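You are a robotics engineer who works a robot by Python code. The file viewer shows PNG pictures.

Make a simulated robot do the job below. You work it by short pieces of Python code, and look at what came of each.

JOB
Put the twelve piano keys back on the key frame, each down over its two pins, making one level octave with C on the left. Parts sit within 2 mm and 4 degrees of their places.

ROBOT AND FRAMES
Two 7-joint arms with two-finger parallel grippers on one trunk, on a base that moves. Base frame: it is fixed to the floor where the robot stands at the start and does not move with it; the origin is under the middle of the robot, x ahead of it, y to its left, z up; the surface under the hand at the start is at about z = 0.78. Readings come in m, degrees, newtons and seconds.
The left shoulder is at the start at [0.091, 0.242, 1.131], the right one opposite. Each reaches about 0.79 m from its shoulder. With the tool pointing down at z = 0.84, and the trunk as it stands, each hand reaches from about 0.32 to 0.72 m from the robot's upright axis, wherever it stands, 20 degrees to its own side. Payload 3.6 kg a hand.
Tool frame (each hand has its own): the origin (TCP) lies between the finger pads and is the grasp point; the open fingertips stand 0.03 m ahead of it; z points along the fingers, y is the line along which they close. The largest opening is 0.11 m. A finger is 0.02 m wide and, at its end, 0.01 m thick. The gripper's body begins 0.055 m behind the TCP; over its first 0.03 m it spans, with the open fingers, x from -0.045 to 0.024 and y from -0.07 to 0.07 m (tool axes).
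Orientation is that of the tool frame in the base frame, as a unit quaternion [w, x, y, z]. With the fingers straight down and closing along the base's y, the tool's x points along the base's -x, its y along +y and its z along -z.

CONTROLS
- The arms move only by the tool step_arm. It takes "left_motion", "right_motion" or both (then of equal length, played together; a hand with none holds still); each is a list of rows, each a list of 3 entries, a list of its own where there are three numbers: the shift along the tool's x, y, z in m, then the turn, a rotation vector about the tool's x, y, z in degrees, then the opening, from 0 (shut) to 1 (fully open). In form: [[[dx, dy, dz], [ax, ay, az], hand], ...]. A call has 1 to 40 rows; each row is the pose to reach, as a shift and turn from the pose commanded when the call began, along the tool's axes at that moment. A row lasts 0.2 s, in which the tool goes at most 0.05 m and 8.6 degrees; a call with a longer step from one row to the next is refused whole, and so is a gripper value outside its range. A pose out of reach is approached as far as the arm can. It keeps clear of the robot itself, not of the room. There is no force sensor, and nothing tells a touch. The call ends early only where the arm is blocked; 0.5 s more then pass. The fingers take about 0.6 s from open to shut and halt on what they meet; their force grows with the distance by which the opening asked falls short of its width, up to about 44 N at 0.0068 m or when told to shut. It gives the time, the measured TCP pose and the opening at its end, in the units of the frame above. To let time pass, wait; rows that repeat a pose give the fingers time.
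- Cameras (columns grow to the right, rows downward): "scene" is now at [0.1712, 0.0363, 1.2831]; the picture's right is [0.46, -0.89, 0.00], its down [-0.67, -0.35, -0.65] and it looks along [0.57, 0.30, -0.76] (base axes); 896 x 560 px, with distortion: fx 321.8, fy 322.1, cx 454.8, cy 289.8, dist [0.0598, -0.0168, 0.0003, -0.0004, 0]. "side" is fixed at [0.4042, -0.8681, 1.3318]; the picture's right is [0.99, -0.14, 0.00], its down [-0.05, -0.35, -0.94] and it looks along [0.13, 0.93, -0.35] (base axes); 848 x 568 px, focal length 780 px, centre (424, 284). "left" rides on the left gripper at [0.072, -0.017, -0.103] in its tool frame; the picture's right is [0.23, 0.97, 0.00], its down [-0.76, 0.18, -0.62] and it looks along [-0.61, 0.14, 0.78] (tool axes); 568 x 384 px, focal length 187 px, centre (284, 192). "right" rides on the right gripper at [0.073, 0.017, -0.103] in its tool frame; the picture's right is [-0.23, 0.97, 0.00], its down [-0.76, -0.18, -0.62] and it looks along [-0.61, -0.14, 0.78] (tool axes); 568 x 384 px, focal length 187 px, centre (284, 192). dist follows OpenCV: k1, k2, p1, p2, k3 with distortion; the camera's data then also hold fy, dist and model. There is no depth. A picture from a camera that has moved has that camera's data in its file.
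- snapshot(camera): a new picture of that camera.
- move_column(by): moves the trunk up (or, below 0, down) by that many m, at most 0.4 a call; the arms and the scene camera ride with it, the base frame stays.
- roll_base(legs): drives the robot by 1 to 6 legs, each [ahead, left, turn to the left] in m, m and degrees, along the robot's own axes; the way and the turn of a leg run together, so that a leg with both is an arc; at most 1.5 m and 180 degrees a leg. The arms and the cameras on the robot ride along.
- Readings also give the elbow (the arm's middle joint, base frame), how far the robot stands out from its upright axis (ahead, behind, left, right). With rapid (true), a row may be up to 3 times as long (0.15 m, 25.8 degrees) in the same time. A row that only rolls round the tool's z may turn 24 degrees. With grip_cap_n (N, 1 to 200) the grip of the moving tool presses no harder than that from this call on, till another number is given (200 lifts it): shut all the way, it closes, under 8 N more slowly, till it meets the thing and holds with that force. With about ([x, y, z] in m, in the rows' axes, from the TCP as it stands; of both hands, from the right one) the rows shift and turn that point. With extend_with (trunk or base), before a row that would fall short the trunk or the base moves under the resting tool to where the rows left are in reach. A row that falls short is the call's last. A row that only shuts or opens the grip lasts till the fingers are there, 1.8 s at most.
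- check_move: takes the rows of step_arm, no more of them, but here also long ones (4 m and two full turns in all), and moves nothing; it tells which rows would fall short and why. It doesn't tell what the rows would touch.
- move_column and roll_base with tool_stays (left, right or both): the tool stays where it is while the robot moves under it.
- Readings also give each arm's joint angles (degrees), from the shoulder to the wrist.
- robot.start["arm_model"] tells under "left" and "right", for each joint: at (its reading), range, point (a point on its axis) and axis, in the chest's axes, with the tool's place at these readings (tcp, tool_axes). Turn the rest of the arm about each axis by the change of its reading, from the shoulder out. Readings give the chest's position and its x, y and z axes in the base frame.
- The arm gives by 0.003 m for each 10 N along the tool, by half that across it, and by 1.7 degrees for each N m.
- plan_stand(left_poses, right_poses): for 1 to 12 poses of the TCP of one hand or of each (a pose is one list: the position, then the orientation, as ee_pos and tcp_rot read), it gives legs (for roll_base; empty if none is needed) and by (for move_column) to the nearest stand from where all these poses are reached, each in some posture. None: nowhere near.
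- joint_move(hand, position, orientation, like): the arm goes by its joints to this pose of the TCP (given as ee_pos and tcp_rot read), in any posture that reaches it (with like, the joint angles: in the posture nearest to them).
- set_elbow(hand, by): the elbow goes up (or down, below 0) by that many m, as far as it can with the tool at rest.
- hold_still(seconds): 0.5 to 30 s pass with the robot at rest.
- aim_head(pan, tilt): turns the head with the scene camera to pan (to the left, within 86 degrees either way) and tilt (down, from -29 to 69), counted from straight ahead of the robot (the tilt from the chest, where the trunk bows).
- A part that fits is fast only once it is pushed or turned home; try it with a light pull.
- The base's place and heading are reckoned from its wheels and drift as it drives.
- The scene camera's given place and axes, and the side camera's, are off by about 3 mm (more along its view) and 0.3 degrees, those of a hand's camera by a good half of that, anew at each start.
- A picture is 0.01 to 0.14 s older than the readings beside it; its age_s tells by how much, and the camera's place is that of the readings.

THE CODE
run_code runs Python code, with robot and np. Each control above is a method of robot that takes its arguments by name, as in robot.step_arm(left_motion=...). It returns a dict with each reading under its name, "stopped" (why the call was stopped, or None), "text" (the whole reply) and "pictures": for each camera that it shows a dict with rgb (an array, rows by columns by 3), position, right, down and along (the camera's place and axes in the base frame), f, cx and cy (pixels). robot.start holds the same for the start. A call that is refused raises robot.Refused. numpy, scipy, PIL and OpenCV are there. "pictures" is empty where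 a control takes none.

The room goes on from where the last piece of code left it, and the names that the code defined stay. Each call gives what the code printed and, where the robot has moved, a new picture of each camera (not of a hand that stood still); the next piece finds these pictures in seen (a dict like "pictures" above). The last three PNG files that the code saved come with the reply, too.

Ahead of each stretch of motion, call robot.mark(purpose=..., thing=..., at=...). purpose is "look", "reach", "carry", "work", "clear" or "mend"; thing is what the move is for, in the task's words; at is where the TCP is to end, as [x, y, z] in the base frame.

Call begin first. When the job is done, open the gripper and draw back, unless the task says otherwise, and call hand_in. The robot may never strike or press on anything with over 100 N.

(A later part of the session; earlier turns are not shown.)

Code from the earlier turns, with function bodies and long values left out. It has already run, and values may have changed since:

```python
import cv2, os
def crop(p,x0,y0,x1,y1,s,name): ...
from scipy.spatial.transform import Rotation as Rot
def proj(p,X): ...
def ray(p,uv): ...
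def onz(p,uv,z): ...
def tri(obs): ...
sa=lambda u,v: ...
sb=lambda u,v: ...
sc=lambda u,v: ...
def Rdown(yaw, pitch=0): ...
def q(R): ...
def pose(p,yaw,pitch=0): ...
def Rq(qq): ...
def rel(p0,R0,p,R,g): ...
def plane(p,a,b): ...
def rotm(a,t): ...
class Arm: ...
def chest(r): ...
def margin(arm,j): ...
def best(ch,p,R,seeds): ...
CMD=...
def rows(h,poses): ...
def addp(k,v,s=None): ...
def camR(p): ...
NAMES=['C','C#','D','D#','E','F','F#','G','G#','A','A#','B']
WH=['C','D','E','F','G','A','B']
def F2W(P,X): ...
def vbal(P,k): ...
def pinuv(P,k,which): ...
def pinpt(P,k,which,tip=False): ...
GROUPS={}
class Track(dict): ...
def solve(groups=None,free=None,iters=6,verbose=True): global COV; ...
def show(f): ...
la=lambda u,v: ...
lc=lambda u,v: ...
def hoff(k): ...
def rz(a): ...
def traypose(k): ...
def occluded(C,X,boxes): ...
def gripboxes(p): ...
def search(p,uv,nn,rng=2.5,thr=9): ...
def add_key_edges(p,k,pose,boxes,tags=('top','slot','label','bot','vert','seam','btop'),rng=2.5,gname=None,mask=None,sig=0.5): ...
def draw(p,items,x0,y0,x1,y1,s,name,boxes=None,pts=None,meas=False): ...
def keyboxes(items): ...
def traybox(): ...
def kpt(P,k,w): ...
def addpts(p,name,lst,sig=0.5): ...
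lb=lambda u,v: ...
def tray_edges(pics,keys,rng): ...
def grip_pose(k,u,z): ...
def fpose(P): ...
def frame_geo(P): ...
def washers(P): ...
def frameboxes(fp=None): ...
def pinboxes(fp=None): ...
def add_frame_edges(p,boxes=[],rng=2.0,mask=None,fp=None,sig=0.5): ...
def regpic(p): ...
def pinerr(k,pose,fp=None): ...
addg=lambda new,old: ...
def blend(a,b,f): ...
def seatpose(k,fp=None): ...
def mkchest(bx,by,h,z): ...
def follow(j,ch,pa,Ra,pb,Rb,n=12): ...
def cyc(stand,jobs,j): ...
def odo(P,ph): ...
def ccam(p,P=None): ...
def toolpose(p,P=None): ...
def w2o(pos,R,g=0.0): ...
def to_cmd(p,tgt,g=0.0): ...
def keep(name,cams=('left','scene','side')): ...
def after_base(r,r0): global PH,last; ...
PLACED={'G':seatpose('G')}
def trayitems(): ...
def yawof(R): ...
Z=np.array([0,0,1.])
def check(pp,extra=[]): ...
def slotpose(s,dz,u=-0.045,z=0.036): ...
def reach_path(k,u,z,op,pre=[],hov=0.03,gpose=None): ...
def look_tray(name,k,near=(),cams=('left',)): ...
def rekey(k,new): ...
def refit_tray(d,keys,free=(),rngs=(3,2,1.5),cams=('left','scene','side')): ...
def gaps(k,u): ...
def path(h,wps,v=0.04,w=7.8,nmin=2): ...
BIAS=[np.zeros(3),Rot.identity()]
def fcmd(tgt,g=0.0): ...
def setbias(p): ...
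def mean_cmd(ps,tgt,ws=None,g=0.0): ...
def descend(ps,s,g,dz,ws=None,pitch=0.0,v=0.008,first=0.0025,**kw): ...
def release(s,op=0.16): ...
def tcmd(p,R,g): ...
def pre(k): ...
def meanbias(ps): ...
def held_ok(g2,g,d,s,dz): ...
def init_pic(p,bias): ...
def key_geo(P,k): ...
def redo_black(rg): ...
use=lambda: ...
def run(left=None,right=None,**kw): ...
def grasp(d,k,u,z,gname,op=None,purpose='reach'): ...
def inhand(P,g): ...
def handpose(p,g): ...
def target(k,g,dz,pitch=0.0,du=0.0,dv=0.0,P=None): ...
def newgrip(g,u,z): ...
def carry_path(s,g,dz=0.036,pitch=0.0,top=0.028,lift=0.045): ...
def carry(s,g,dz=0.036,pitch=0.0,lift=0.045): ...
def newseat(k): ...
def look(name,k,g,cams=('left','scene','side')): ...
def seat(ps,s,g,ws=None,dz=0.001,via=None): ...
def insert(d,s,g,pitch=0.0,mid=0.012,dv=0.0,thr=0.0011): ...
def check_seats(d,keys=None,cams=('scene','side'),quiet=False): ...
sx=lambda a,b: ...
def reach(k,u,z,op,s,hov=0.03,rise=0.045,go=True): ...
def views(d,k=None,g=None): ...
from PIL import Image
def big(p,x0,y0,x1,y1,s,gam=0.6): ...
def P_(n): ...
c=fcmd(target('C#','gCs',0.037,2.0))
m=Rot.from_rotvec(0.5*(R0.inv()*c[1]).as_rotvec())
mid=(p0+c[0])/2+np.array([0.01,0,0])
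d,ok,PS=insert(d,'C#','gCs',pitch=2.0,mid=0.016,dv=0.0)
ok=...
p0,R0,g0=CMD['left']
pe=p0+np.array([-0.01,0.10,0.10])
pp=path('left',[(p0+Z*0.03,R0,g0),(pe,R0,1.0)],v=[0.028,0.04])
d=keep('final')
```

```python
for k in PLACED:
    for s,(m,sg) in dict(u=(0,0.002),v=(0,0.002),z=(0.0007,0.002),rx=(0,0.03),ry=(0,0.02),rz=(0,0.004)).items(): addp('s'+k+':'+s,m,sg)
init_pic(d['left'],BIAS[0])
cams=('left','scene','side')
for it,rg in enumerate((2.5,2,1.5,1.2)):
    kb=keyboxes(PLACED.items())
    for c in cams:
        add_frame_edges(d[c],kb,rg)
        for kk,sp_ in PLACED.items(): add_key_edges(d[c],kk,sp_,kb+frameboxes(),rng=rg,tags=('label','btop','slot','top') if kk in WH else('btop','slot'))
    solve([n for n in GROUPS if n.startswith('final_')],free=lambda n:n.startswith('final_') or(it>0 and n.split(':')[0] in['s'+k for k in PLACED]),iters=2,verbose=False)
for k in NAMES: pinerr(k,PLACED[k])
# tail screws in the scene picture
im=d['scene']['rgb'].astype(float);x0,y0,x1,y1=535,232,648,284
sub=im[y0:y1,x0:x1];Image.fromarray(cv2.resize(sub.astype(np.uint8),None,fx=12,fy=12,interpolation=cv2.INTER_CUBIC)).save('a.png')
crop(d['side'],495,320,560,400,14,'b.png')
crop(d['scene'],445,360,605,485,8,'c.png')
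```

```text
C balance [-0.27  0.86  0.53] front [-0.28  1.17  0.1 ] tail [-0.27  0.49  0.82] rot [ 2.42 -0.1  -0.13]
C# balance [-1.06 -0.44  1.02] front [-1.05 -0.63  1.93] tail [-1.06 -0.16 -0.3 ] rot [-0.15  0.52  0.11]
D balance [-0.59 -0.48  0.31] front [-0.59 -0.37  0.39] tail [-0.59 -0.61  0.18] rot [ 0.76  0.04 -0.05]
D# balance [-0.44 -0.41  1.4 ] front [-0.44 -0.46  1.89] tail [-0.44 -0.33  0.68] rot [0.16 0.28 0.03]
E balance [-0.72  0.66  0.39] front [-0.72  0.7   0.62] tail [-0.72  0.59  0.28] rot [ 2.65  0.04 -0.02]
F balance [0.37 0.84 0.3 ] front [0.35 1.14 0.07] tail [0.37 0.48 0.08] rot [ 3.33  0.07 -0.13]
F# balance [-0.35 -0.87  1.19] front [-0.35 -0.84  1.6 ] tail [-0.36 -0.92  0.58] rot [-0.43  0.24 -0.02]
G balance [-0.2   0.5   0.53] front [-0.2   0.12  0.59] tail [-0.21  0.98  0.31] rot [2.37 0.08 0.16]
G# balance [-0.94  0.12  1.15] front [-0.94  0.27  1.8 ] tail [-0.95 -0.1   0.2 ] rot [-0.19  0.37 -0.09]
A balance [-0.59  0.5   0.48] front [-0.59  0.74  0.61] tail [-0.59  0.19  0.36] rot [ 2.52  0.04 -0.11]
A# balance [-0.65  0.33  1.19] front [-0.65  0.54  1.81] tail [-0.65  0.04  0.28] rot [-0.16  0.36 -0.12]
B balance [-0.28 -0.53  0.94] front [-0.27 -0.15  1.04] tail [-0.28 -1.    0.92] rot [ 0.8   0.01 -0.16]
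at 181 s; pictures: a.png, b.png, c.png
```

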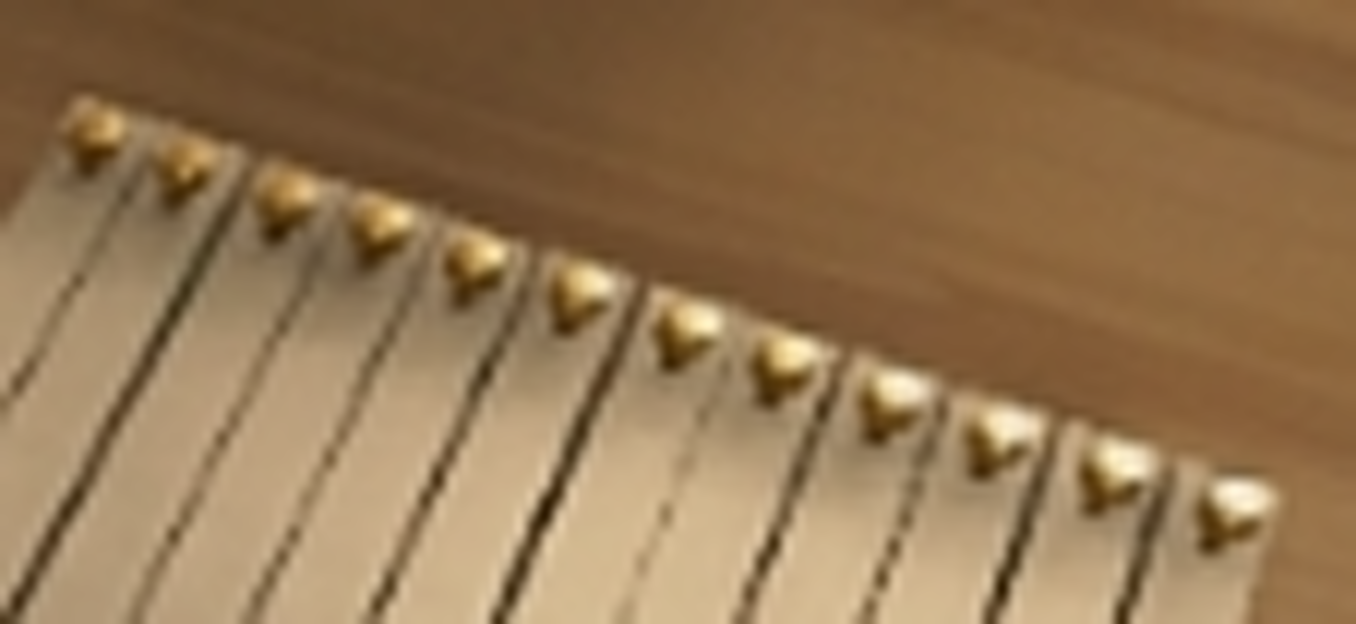

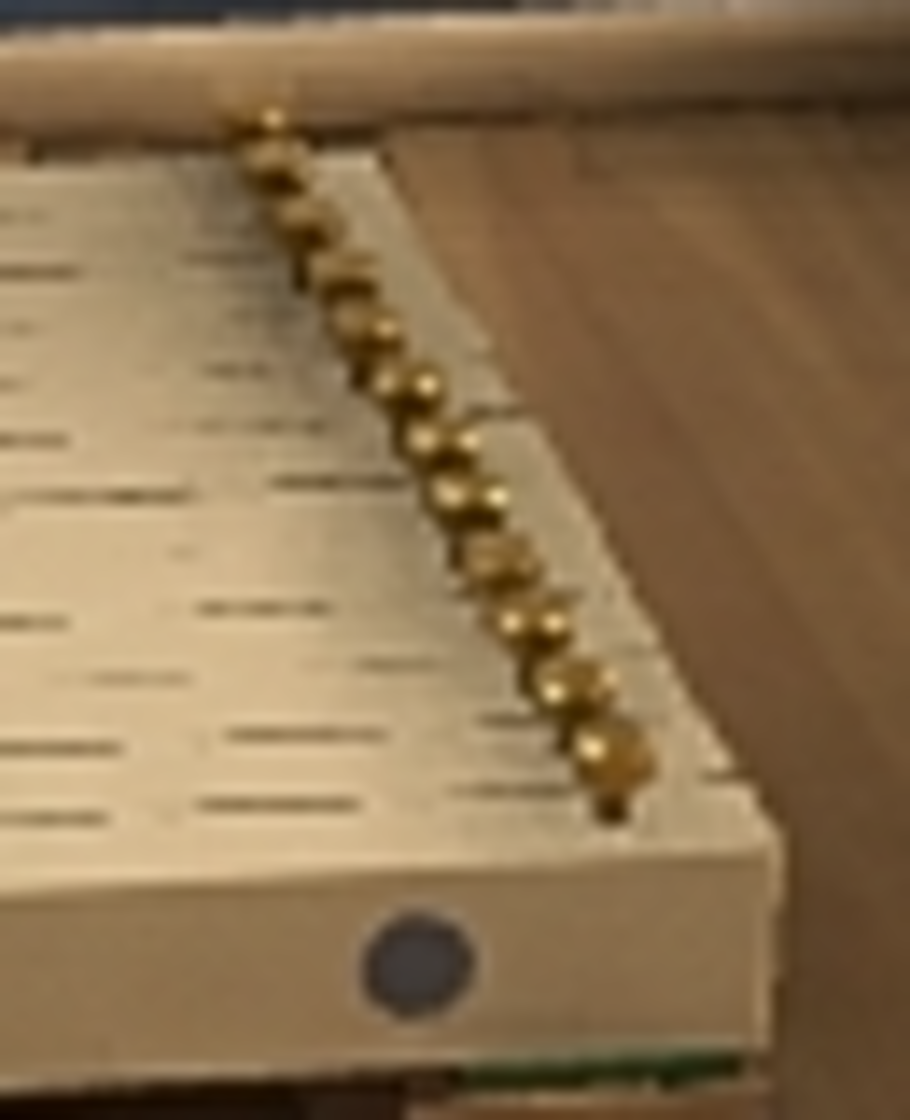

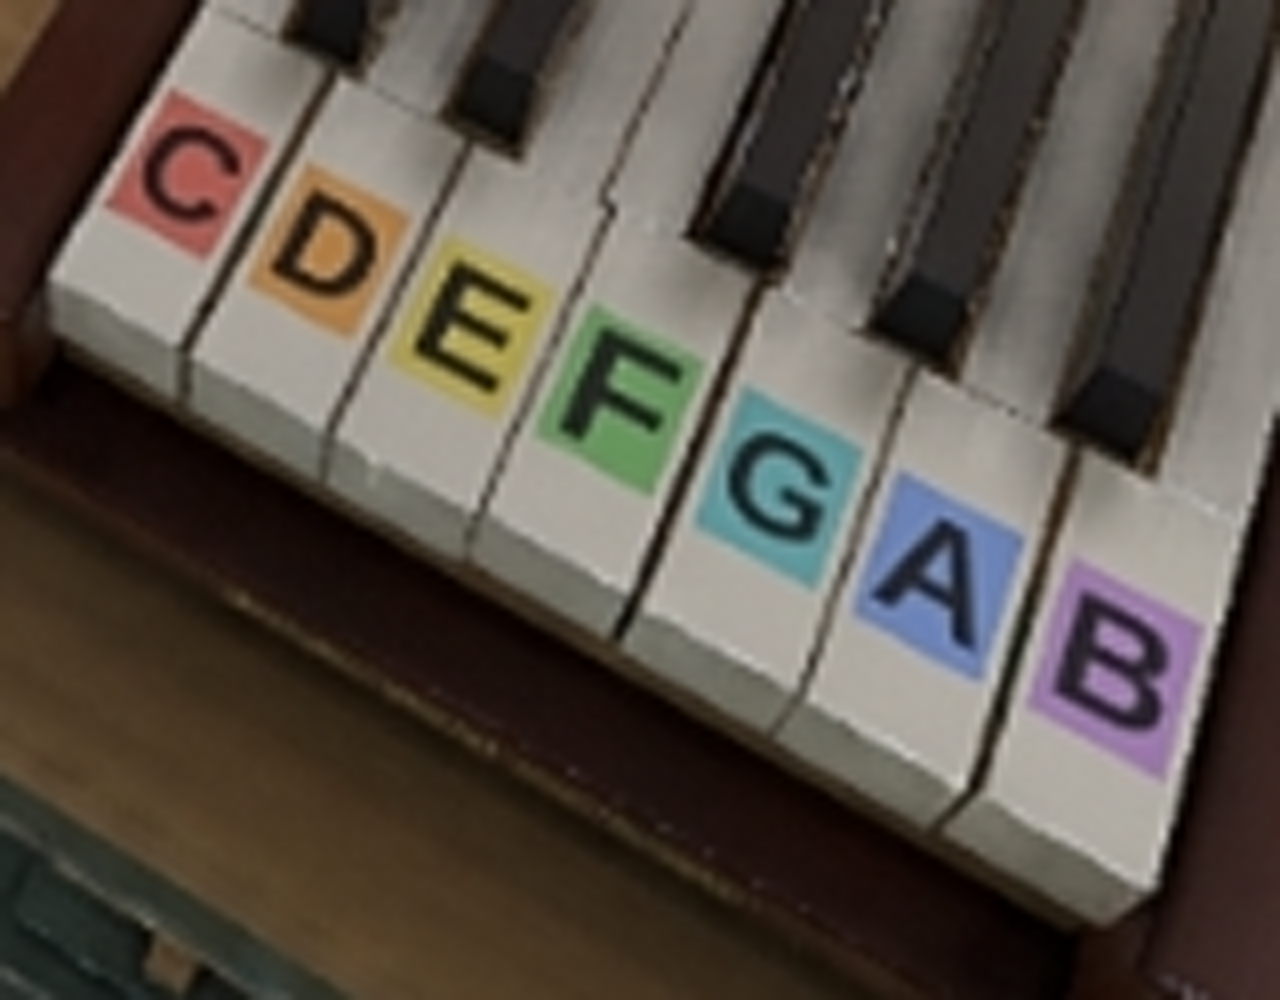

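Request:
hand_in()

```text
Handed in.
```

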